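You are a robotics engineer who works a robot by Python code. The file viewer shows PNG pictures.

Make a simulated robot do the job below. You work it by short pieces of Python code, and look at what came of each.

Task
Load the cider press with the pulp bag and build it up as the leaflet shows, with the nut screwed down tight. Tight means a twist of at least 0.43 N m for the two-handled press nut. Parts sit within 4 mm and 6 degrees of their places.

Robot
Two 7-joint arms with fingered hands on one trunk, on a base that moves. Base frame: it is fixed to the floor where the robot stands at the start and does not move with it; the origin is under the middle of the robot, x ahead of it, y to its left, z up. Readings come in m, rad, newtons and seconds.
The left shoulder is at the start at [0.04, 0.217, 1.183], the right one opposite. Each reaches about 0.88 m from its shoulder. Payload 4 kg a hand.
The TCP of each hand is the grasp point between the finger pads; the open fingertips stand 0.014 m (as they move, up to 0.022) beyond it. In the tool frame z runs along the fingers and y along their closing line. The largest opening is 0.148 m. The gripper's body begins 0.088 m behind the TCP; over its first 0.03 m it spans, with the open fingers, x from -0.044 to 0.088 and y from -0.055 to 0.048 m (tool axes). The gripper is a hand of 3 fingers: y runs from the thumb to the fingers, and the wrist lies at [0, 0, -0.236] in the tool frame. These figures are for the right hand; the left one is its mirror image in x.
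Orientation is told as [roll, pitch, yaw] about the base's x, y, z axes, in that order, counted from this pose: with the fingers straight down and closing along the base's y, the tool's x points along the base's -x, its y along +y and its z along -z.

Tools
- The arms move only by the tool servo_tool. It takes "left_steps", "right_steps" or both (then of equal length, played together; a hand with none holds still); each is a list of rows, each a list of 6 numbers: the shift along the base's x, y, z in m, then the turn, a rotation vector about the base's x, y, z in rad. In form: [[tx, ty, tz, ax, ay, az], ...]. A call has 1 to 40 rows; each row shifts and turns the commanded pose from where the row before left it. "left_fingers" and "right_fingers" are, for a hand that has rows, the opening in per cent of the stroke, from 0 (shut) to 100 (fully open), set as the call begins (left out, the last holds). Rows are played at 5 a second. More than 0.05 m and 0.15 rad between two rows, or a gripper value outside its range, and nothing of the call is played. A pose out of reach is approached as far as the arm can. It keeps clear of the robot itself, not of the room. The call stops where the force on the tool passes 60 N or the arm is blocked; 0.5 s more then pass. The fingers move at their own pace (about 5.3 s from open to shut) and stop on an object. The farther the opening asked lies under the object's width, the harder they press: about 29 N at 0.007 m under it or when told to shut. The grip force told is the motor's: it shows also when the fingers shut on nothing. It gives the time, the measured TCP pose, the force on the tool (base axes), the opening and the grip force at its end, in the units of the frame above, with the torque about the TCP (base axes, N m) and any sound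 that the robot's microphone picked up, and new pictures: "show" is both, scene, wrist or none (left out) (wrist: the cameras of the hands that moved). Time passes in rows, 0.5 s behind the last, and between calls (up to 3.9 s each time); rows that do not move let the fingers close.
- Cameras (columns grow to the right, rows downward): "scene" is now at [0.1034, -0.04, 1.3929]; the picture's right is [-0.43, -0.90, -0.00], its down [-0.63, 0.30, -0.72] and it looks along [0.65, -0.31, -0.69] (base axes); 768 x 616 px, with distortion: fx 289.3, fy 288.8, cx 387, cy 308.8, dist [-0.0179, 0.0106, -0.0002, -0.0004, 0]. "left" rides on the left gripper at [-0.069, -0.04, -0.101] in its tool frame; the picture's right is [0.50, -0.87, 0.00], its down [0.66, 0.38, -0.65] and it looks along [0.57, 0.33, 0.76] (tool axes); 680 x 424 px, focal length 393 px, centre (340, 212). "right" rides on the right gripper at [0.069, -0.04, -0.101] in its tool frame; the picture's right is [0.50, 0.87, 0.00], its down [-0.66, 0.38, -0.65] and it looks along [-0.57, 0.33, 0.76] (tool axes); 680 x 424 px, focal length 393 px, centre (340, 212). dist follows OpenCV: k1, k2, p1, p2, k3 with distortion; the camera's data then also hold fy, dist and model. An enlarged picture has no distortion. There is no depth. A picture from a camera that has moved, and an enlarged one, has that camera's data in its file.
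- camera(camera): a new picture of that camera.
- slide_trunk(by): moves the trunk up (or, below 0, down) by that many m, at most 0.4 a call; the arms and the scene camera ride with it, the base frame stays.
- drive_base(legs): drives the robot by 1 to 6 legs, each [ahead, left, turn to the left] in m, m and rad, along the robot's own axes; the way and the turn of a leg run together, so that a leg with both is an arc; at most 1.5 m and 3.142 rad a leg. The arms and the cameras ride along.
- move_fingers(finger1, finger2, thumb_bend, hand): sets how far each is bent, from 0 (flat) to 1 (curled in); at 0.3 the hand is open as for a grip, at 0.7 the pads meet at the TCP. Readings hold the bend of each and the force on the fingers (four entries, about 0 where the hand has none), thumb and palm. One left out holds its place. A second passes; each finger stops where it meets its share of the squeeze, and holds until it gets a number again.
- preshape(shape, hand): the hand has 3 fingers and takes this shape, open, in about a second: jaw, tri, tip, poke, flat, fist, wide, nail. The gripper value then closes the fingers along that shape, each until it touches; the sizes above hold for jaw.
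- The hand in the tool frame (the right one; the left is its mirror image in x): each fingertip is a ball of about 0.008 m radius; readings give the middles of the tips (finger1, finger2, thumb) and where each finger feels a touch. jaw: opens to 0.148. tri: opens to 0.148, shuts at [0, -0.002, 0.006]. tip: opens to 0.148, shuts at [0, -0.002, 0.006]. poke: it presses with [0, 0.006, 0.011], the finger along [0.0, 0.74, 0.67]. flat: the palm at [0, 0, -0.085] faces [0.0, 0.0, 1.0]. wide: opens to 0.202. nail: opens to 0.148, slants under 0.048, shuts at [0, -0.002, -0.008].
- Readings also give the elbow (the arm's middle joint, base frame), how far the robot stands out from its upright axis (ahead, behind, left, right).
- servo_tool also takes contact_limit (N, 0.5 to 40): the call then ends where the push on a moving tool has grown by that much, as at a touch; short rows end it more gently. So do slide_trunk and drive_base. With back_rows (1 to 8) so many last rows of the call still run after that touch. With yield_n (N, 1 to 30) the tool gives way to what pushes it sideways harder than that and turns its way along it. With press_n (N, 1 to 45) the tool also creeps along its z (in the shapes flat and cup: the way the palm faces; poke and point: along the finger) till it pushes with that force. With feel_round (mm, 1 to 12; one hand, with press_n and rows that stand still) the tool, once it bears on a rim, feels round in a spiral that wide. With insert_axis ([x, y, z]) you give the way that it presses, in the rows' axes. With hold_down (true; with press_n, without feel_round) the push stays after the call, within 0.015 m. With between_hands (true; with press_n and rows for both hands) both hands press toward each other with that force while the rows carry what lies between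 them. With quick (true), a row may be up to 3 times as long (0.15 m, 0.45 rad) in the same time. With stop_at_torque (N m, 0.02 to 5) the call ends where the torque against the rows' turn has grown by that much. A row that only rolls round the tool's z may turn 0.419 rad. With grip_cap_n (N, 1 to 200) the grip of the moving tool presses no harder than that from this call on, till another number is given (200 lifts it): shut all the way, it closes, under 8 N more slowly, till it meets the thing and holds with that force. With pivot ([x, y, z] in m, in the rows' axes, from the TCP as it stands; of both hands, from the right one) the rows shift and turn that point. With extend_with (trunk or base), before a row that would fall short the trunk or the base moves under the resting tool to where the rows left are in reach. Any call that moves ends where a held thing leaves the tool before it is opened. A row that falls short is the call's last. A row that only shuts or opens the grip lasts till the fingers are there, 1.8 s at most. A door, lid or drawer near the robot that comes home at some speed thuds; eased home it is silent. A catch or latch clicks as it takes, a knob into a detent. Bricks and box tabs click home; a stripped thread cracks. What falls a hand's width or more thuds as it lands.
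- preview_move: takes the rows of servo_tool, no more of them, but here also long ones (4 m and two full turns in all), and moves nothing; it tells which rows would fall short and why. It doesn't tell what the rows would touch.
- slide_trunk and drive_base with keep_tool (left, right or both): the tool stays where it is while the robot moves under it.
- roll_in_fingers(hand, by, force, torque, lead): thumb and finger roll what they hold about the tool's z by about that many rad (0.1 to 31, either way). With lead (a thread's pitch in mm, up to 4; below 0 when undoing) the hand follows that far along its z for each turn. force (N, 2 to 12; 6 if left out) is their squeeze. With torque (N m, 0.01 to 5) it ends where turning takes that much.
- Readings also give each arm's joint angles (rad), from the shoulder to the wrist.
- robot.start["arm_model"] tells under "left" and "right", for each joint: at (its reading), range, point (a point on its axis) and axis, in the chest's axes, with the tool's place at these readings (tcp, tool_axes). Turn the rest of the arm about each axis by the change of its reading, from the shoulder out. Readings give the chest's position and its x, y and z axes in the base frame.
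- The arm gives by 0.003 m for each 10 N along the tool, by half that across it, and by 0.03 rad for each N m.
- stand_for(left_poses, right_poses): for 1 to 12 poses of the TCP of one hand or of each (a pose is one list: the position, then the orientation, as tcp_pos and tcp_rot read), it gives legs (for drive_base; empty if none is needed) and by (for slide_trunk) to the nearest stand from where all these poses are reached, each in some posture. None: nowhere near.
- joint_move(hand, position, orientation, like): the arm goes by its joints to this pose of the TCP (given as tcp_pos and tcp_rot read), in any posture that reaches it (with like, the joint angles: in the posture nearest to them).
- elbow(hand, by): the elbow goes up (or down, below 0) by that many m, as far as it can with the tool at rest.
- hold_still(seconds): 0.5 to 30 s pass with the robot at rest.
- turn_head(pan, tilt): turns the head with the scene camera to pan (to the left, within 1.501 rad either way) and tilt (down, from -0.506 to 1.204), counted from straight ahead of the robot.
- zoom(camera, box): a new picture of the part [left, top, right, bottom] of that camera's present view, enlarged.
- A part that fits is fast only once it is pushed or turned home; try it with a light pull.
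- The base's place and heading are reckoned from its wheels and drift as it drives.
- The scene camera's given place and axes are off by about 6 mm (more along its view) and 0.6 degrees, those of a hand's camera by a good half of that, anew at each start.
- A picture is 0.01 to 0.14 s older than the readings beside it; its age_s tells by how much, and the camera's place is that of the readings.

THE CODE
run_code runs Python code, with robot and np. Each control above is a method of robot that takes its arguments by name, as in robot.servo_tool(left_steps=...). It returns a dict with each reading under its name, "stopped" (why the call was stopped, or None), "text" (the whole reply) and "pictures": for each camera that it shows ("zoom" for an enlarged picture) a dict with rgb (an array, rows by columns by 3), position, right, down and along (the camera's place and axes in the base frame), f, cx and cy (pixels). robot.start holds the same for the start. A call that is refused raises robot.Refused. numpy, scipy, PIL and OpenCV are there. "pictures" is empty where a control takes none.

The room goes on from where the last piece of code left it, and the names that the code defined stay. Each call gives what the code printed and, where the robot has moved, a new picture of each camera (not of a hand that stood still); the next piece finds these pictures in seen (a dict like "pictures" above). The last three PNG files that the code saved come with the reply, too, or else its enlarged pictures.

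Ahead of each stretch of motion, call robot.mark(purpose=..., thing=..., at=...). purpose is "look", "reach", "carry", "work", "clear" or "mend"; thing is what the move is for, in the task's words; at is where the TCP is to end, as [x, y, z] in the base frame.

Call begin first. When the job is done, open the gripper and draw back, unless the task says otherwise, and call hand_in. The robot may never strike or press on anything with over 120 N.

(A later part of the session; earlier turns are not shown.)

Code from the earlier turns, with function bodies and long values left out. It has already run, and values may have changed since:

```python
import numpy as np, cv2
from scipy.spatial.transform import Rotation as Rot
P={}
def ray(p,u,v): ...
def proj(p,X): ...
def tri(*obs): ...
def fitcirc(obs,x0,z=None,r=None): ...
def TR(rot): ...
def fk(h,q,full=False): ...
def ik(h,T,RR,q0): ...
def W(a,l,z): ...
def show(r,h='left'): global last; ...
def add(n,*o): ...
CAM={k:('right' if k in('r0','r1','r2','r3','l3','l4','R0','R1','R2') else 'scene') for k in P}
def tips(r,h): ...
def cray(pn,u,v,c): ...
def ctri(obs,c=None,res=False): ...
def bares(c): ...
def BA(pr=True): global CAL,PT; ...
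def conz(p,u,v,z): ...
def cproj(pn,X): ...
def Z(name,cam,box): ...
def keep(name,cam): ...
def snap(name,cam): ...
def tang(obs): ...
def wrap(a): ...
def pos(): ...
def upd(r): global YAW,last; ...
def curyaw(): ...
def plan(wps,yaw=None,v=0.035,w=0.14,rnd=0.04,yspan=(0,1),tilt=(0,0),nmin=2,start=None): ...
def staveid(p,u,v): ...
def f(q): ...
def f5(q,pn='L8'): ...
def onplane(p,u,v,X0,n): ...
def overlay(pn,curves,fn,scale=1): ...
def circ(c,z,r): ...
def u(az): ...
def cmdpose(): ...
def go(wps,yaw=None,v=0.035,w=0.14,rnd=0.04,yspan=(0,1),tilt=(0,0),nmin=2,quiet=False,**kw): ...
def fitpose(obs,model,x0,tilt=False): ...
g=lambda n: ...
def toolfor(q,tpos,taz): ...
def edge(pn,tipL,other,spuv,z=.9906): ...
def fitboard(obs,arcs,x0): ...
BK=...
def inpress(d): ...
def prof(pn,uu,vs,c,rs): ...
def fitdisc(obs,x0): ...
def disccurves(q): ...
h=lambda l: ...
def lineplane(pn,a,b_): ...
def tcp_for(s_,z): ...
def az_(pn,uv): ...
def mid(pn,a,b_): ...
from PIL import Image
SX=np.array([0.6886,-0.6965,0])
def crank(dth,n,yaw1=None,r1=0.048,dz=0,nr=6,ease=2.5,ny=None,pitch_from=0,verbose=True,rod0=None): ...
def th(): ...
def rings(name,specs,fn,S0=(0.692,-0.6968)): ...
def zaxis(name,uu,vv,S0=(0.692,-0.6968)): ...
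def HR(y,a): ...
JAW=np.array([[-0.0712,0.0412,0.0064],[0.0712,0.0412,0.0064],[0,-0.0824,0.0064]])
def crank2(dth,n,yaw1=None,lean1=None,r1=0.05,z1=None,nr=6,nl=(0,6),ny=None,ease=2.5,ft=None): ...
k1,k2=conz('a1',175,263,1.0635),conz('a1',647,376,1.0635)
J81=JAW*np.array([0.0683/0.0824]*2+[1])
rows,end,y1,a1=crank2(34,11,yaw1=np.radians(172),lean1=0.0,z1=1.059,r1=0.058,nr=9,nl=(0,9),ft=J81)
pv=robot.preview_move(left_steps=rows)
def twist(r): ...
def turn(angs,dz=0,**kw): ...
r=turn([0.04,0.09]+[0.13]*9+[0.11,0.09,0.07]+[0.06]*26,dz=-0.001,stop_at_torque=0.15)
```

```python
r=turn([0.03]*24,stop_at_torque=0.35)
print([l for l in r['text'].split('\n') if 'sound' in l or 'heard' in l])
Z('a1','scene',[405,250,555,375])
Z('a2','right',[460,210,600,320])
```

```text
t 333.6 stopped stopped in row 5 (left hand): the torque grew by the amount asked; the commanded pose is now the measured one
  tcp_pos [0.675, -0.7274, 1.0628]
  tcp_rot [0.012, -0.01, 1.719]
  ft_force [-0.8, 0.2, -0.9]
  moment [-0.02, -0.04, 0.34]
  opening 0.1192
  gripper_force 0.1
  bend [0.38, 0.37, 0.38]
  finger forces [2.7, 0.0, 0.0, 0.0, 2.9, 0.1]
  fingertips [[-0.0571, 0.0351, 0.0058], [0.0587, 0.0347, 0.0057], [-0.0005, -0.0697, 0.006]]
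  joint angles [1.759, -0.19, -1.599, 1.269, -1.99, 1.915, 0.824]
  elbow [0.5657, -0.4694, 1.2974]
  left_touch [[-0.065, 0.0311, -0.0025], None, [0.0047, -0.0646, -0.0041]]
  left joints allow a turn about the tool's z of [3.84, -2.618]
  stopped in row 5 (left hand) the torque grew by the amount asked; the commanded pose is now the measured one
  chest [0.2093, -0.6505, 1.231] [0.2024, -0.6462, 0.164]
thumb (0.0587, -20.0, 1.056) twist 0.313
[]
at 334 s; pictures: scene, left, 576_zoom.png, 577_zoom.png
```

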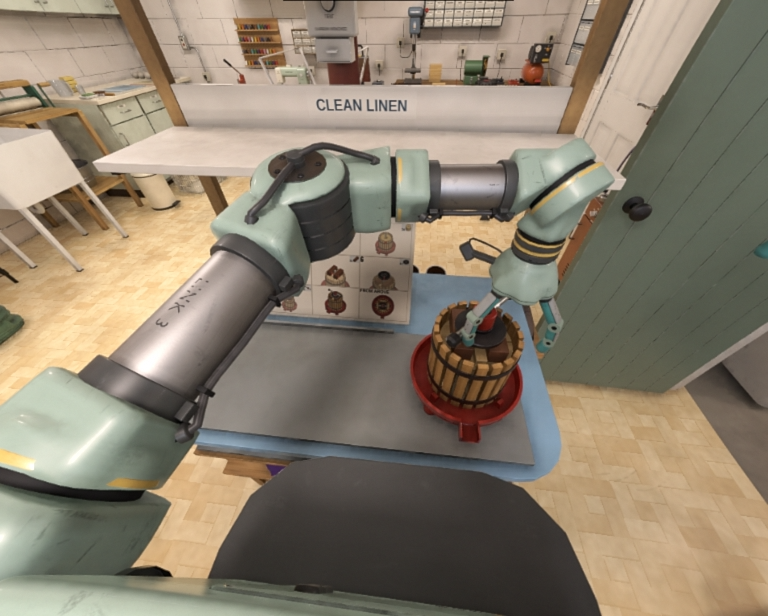

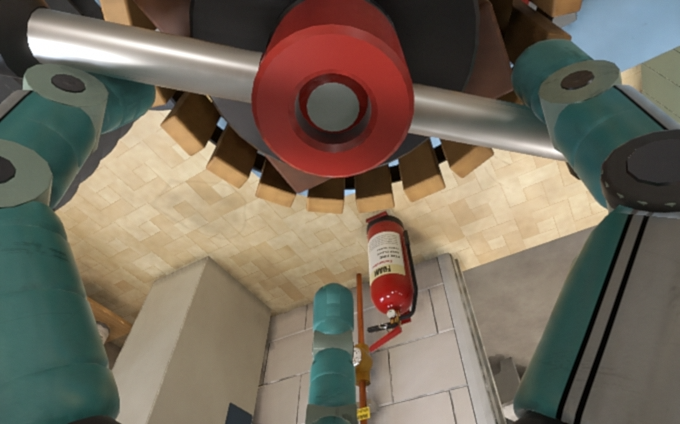

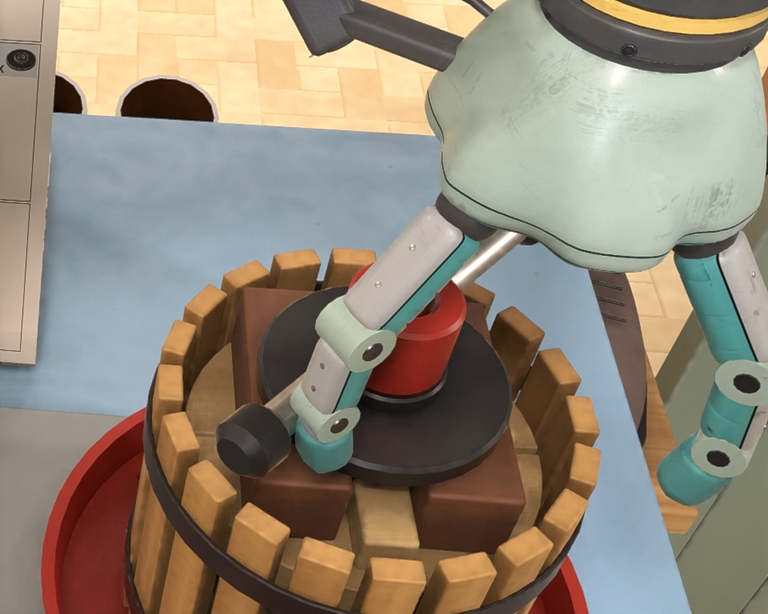

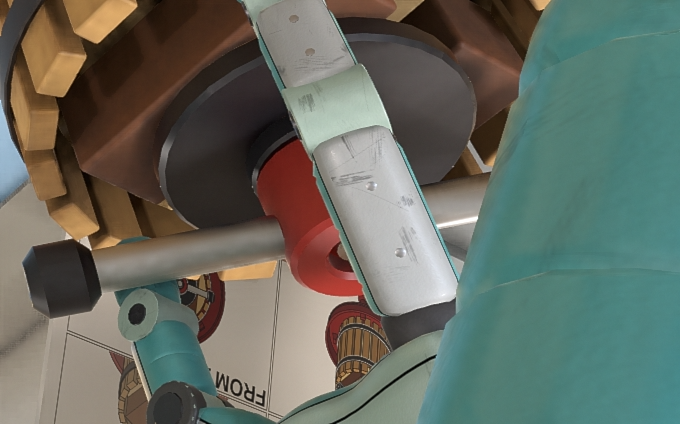

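```python
P['t1']=P['a2'];CAM['t1']='right'
r=turn([0.0125]*4+[1e-9]*2,stop_at_torque=0.33)
print([l for l in r['text'].split('\n') if 'sound' in l or 'heard' in l])
Z('a1','scene',[405,250,555,375])
Z('a2','right',[460,210,600,320])
```

```text
t 335.1 stopped stopped in row 4 (left hand): the torque grew by the amount asked; the commanded pose is now the measured one
  tcp_pos [0.6746, -0.7273, 1.0627]
  tcp_rot [0.008, -0.016, 1.708]
  ft_force [-1.2, -1.7, -0.5]
  moment [-0.06, -0.14, 0.51]
  opening 0.1198
  gripper_force 0.0
  bend [0.38, 0.37, 0.38]
  finger forces [5.4, 0.0, 0.0, 0.0, 3.3, 0.0]
  fingertips [[-0.058, 0.0338, 0.0071], [0.0587, 0.0347, 0.0057], [-0.0001, -0.0683, 0.0065]]
  joint angles [1.761, -0.19, -1.604, 1.269, -1.986, 1.916, 0.81]
  elbow [0.5657, -0.4694, 1.2974]
  left_touch [[-0.0647, 0.0312, -0.002], None, [0.0045, -0.0645, -0.0037]]
  left joints allow a turn about the tool's z of [3.84, -2.618]
  stopped in row 4 (left hand) the torque grew by the amount asked; the commanded pose is now the measured one
  chest [0.2092, -0.6512, 1.231] [0.2024, -0.6463, 0.164]
thumb (0.0576, -21.6, 1.0557) twist 0.497
[]
at 335 s; pictures: scene, 581_zoom.png, 582_zoom.png
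```

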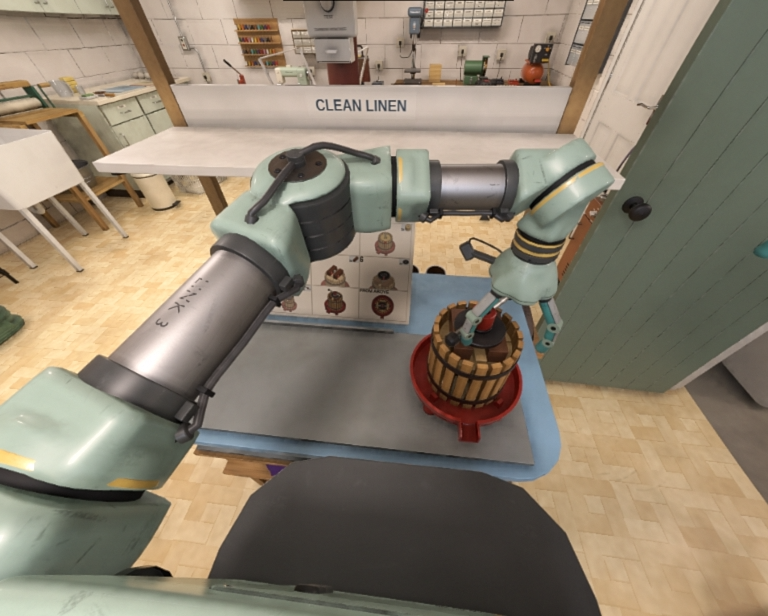

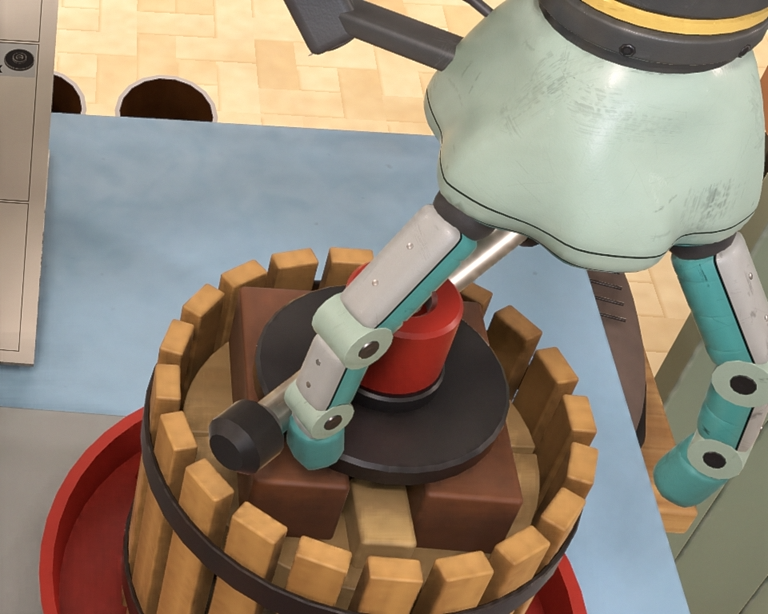

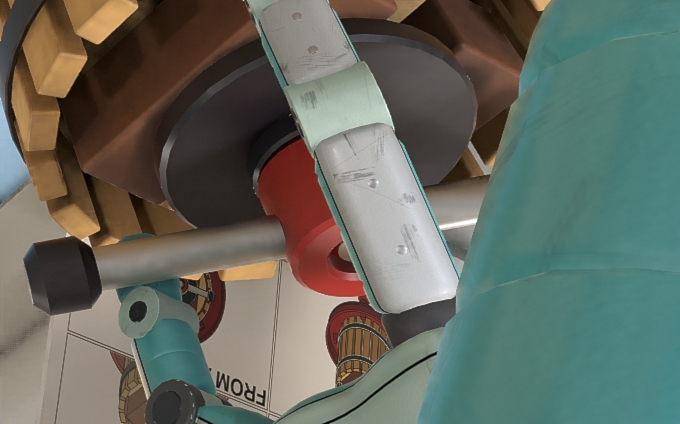

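```python
r=robot.hold_still(seconds=1.0); show(r); print(twist(r))
Z('s2','scene',[400,290,540,450]); Z('r2','right',[395,70,595,300])
def side(a,b,fn): Image.fromarray(np.concatenate([P[a]['rgb'],P[b]['rgb']],1)).save(fn)
side('ref_s2','s2','c1.png'); side('ref_r2','r2','c2.png')
Z('g1','scene',[462,308,502,340]); Image.fromarray(P['g1']['rgb']).save('g1.png')
```

```text
t 336.1 stopped None
  tcp_pos [0.6747, -0.7275, 1.0629]
  tcp_rot [0.007, -0.014, 1.709]
  ft_force [-0.8, -2.5, -1.2]
  moment [-0.09, -0.08, 0.57]
  opening 0.1199
  gripper_force 0.2
  bend [0.38, 0.37, 0.38]
  finger forces [6.3, 0.1, 0.0, 0.0, 4.0, 0.0]
  fingertips [[-0.0592, 0.0334, 0.0065], [0.0587, 0.0347, 0.0057], [-0.0001, -0.0683, 0.0065]]
  joint angles [1.761, -0.188, -1.602, 1.271, -1.988, 1.913, 0.815]
  elbow [0.5657, -0.4694, 1.2974]
  left_mean force [-0.85, -2.77, -0.87]
  left_touch [[-0.0645, 0.0314, -0.0007], None, [0.0043, -0.0649, -0.0037]]
  right_mean force [-0.24, -0.05, 0.04]
  chest [0.2093, -0.6511, 1.231] [0.2024, -0.6463, 0.164]
0.582
at 336 s; pictures: scene, c1.png, c2.png, g1.png
```

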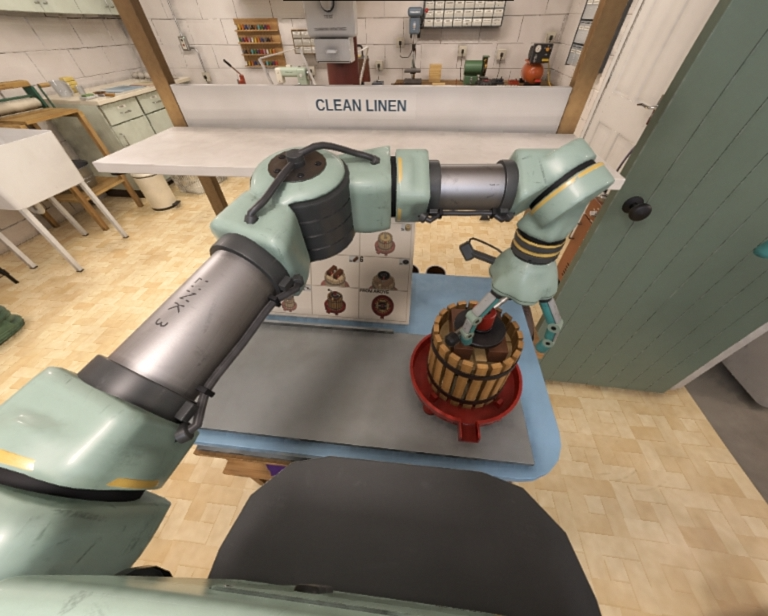

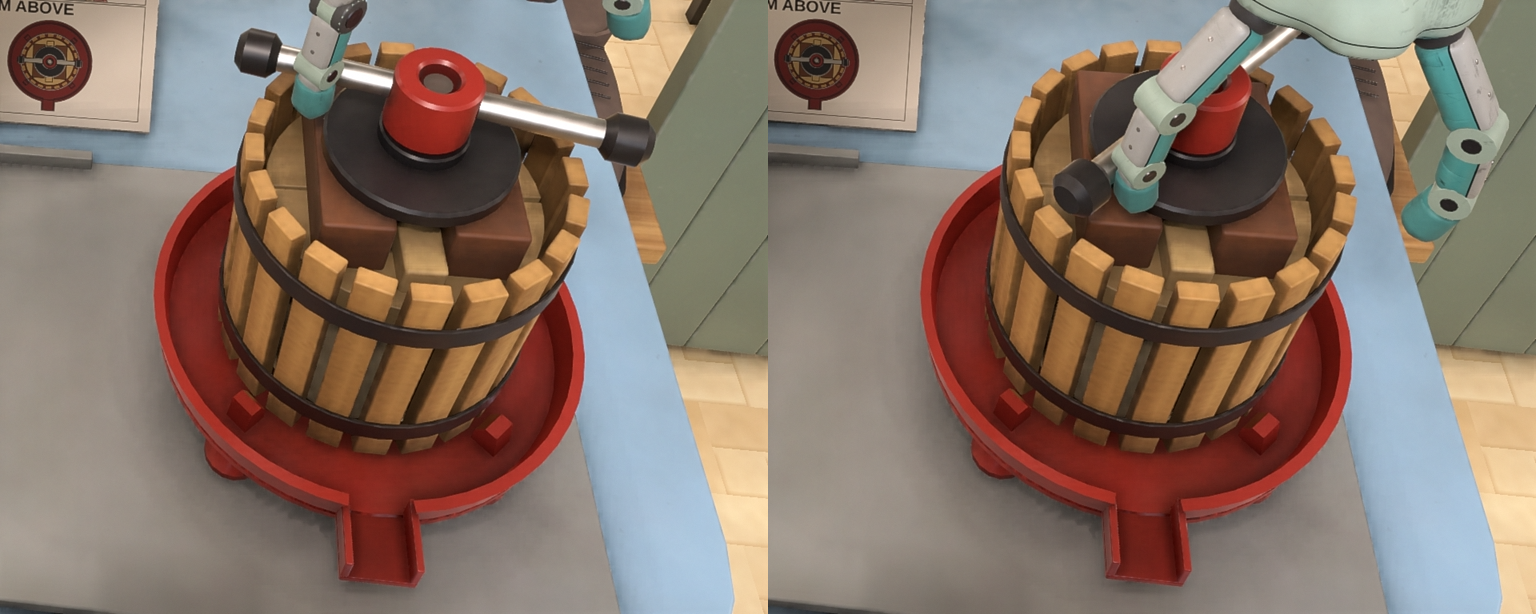

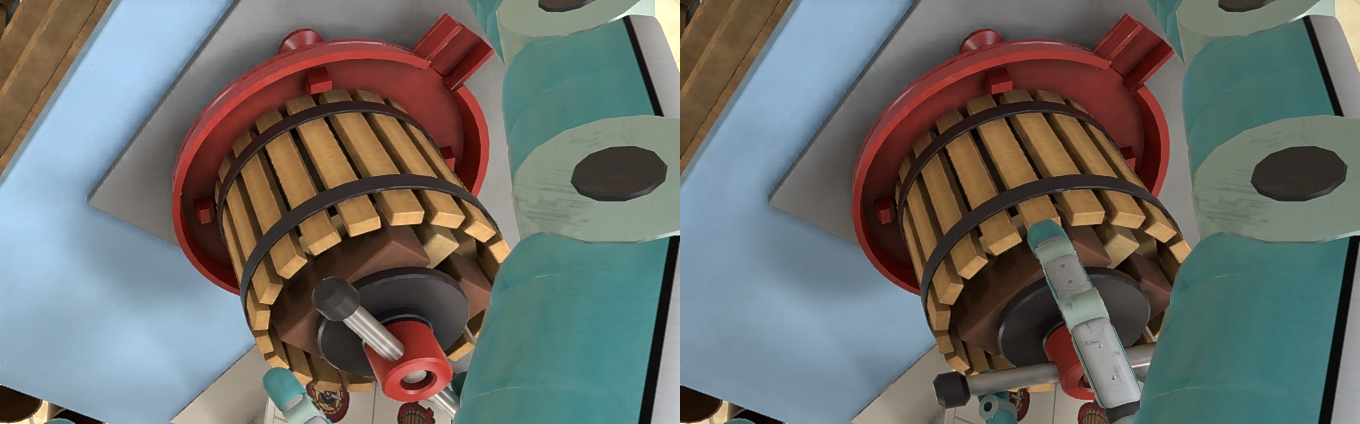

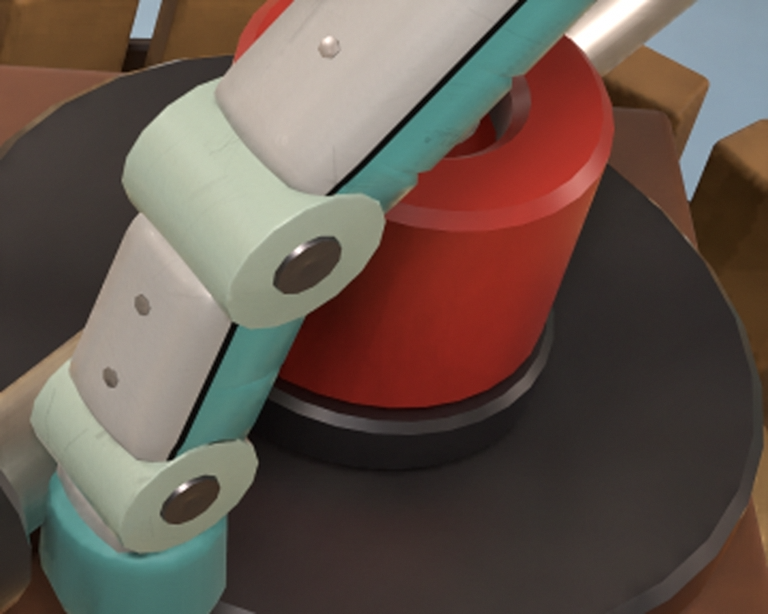

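```python
c=cmdpose(); piv=(SX-c)*[1,1,0]
A=np.array([0,0.04,0.11,0.17]); pts=[c+piv-Rot.from_rotvec([0,0,a]).apply(piv)+[0,0,z] for a,z in zip(A,[0,0,0.002,0.009])]
rows=[list(pts[i+1]-pts[i])+[0,0,A[i+1]-A[i]] for i in range(3)]
endp=[0.58,-0.50,1.20]
rest=plan([pts[-1]+[0,0,0.09],endp],v=0.035,rnd=0.05,start=pts[-1])
rows=[list(map(float,q)) for q in rows]+rest
pv=robot.preview_move(left_steps=rows); print(len(rows),pv['text'])
assert 'every row is in reach' in pv['text']
robot.mark(purpose='clear',thing='two-handled press nut',at=endp)
r=robot.servo_tool(left_steps=rows,left_fingers=100); show(r)
Z('e1','scene',[400,285,545,450]); Z('e2','right',[420,150,610,330]); Z('e3','scene',[262,275,418,328])
```

```text
15 every row is in reach
left fingertips at the last pose, as now bent (base frame): [[0.53, -0.453, 1.194], [0.564, -0.566, 1.194], [0.645, -0.48, 1.194]]
t 339.6 stopped None
  tcp_pos [0.5801, -0.4972, 1.2016]
  tcp_rot [0.002, -0.003, 1.861]
  ft_force [-0.4, -0.4, 0.3]
  moment [-0.04, -0.01, -0.02]
  opening 0.1474
  gripper_force 0.1
  bend [0.29, 0.3, 0.28]
  finger forces [0.0, 0.0, 0.0, 0.1, 0.0, 0.0]
  fingertips [[-0.0719, 0.041, 0.0057], [0.0708, 0.0399, 0.0064], [-0.0001, -0.0817, 0.0054]]
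  joint angles [2.018, 0.48, -1.456, 1.909, -1.829, 2.145, 0.878]
  elbow [0.4839, -0.2385, 1.3805]
  left joints allow a turn about the tool's z of [3.84, -2.443]
  chest [0.2096, -0.6486, 1.2309] [0.2024, -0.6463, 0.164]
at 340 s; pictures: scene, left, 592_zoom.png, 593_zoom.png, 594_zoom.png
```

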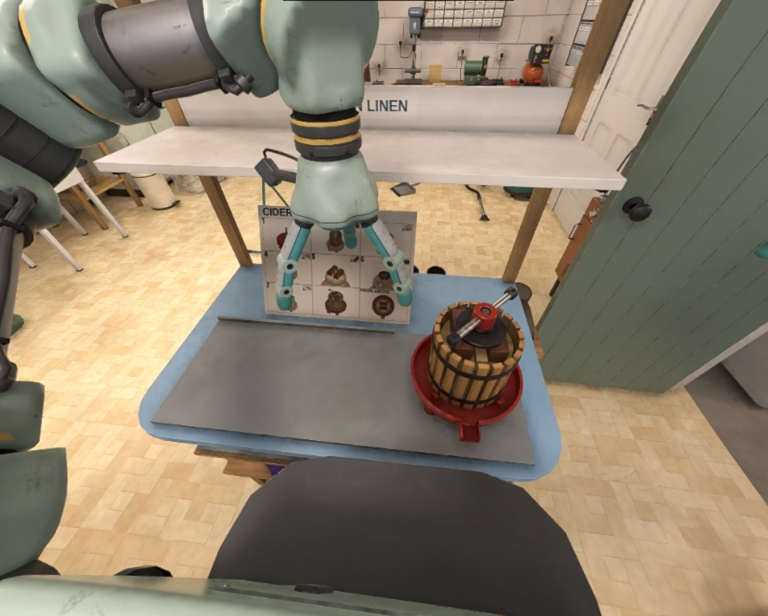

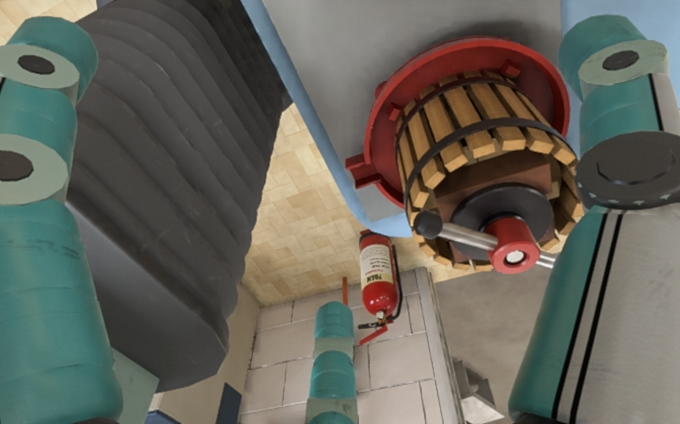

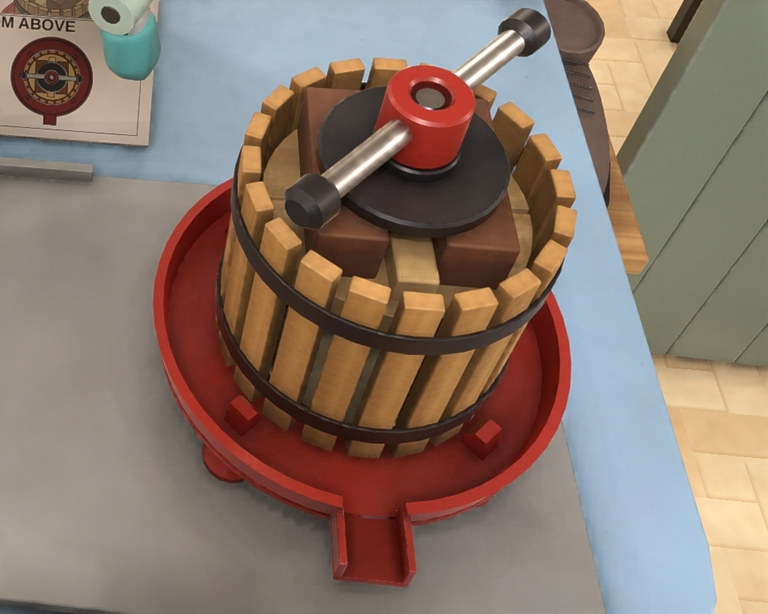

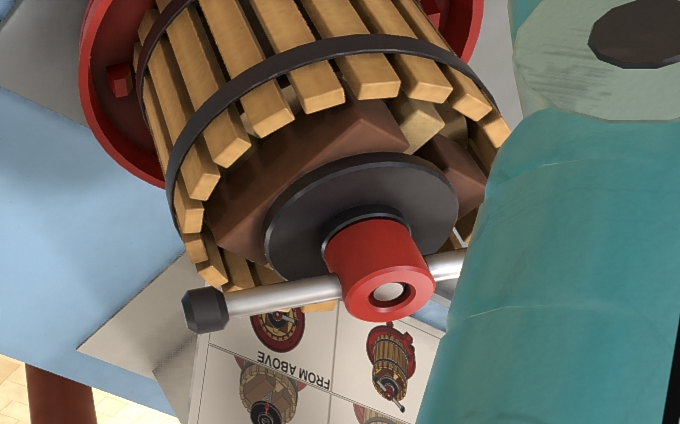

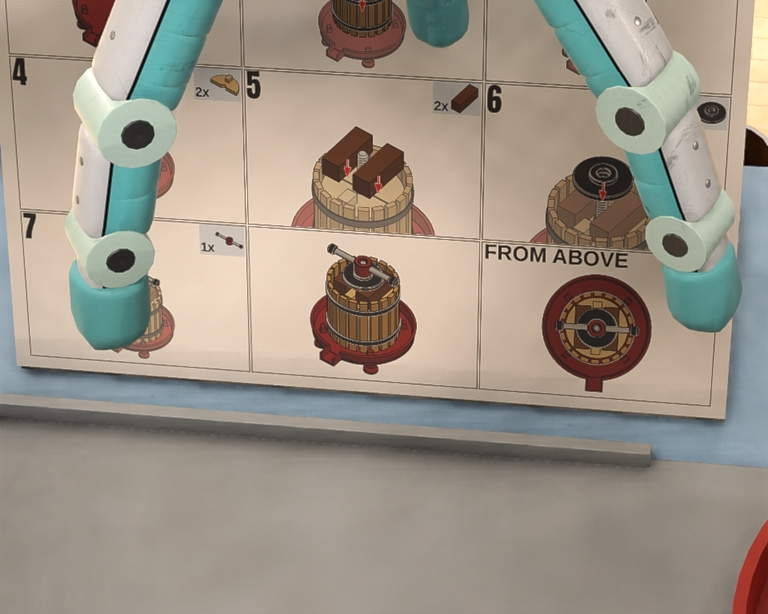

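```python
Z('e4','left',[430,150,590,280]); Z('e5','scene',[318,286,356,318]); Z('e6','scene',[435,295,530,371])
print(BK)
```

```text
{'nl': (-0.0483, 0.0165, 0), 'nr': (-0.0483, -0.0165, 0), 'fl': (0.0483, 0.0165, 0), 'fr': (0.0483, -0.0165, 0), 'nlb': (-0.0483, 0.0165, -0.0315), 'nrb': (-0.0483, -0.0165, -0.0315), 'flb': (0.0483, 0.0165, -0.0315), 'frb': (0.0483, -0.0165, -0.0315)}
at 340 s; pictures: 596_zoom.png, 597_zoom.png, 598_zoom.png
```

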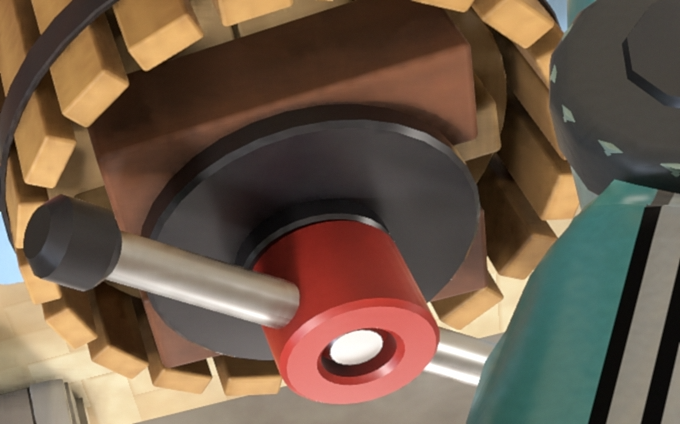

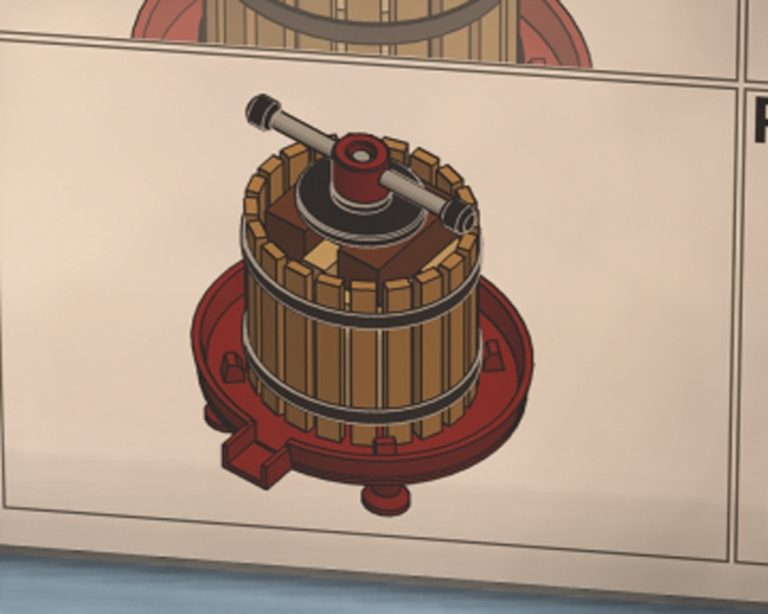

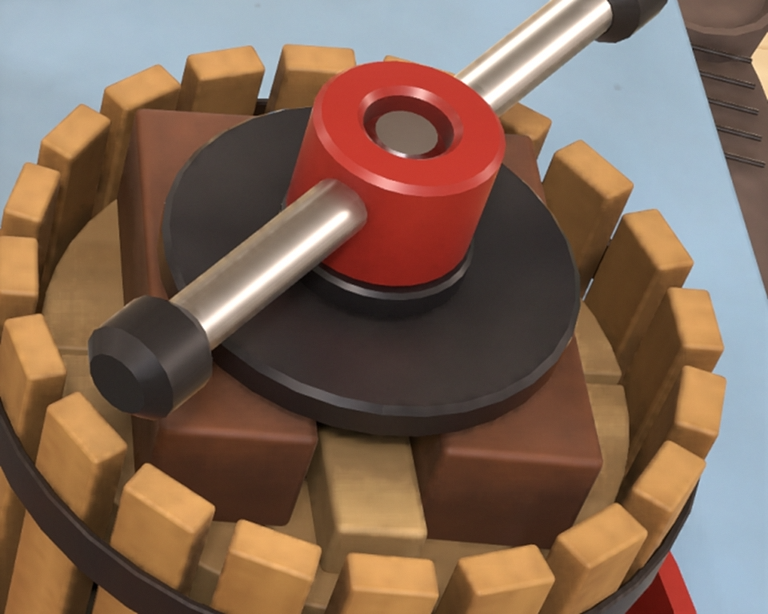

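Request:
hand_in()

```text
Handed in.
```

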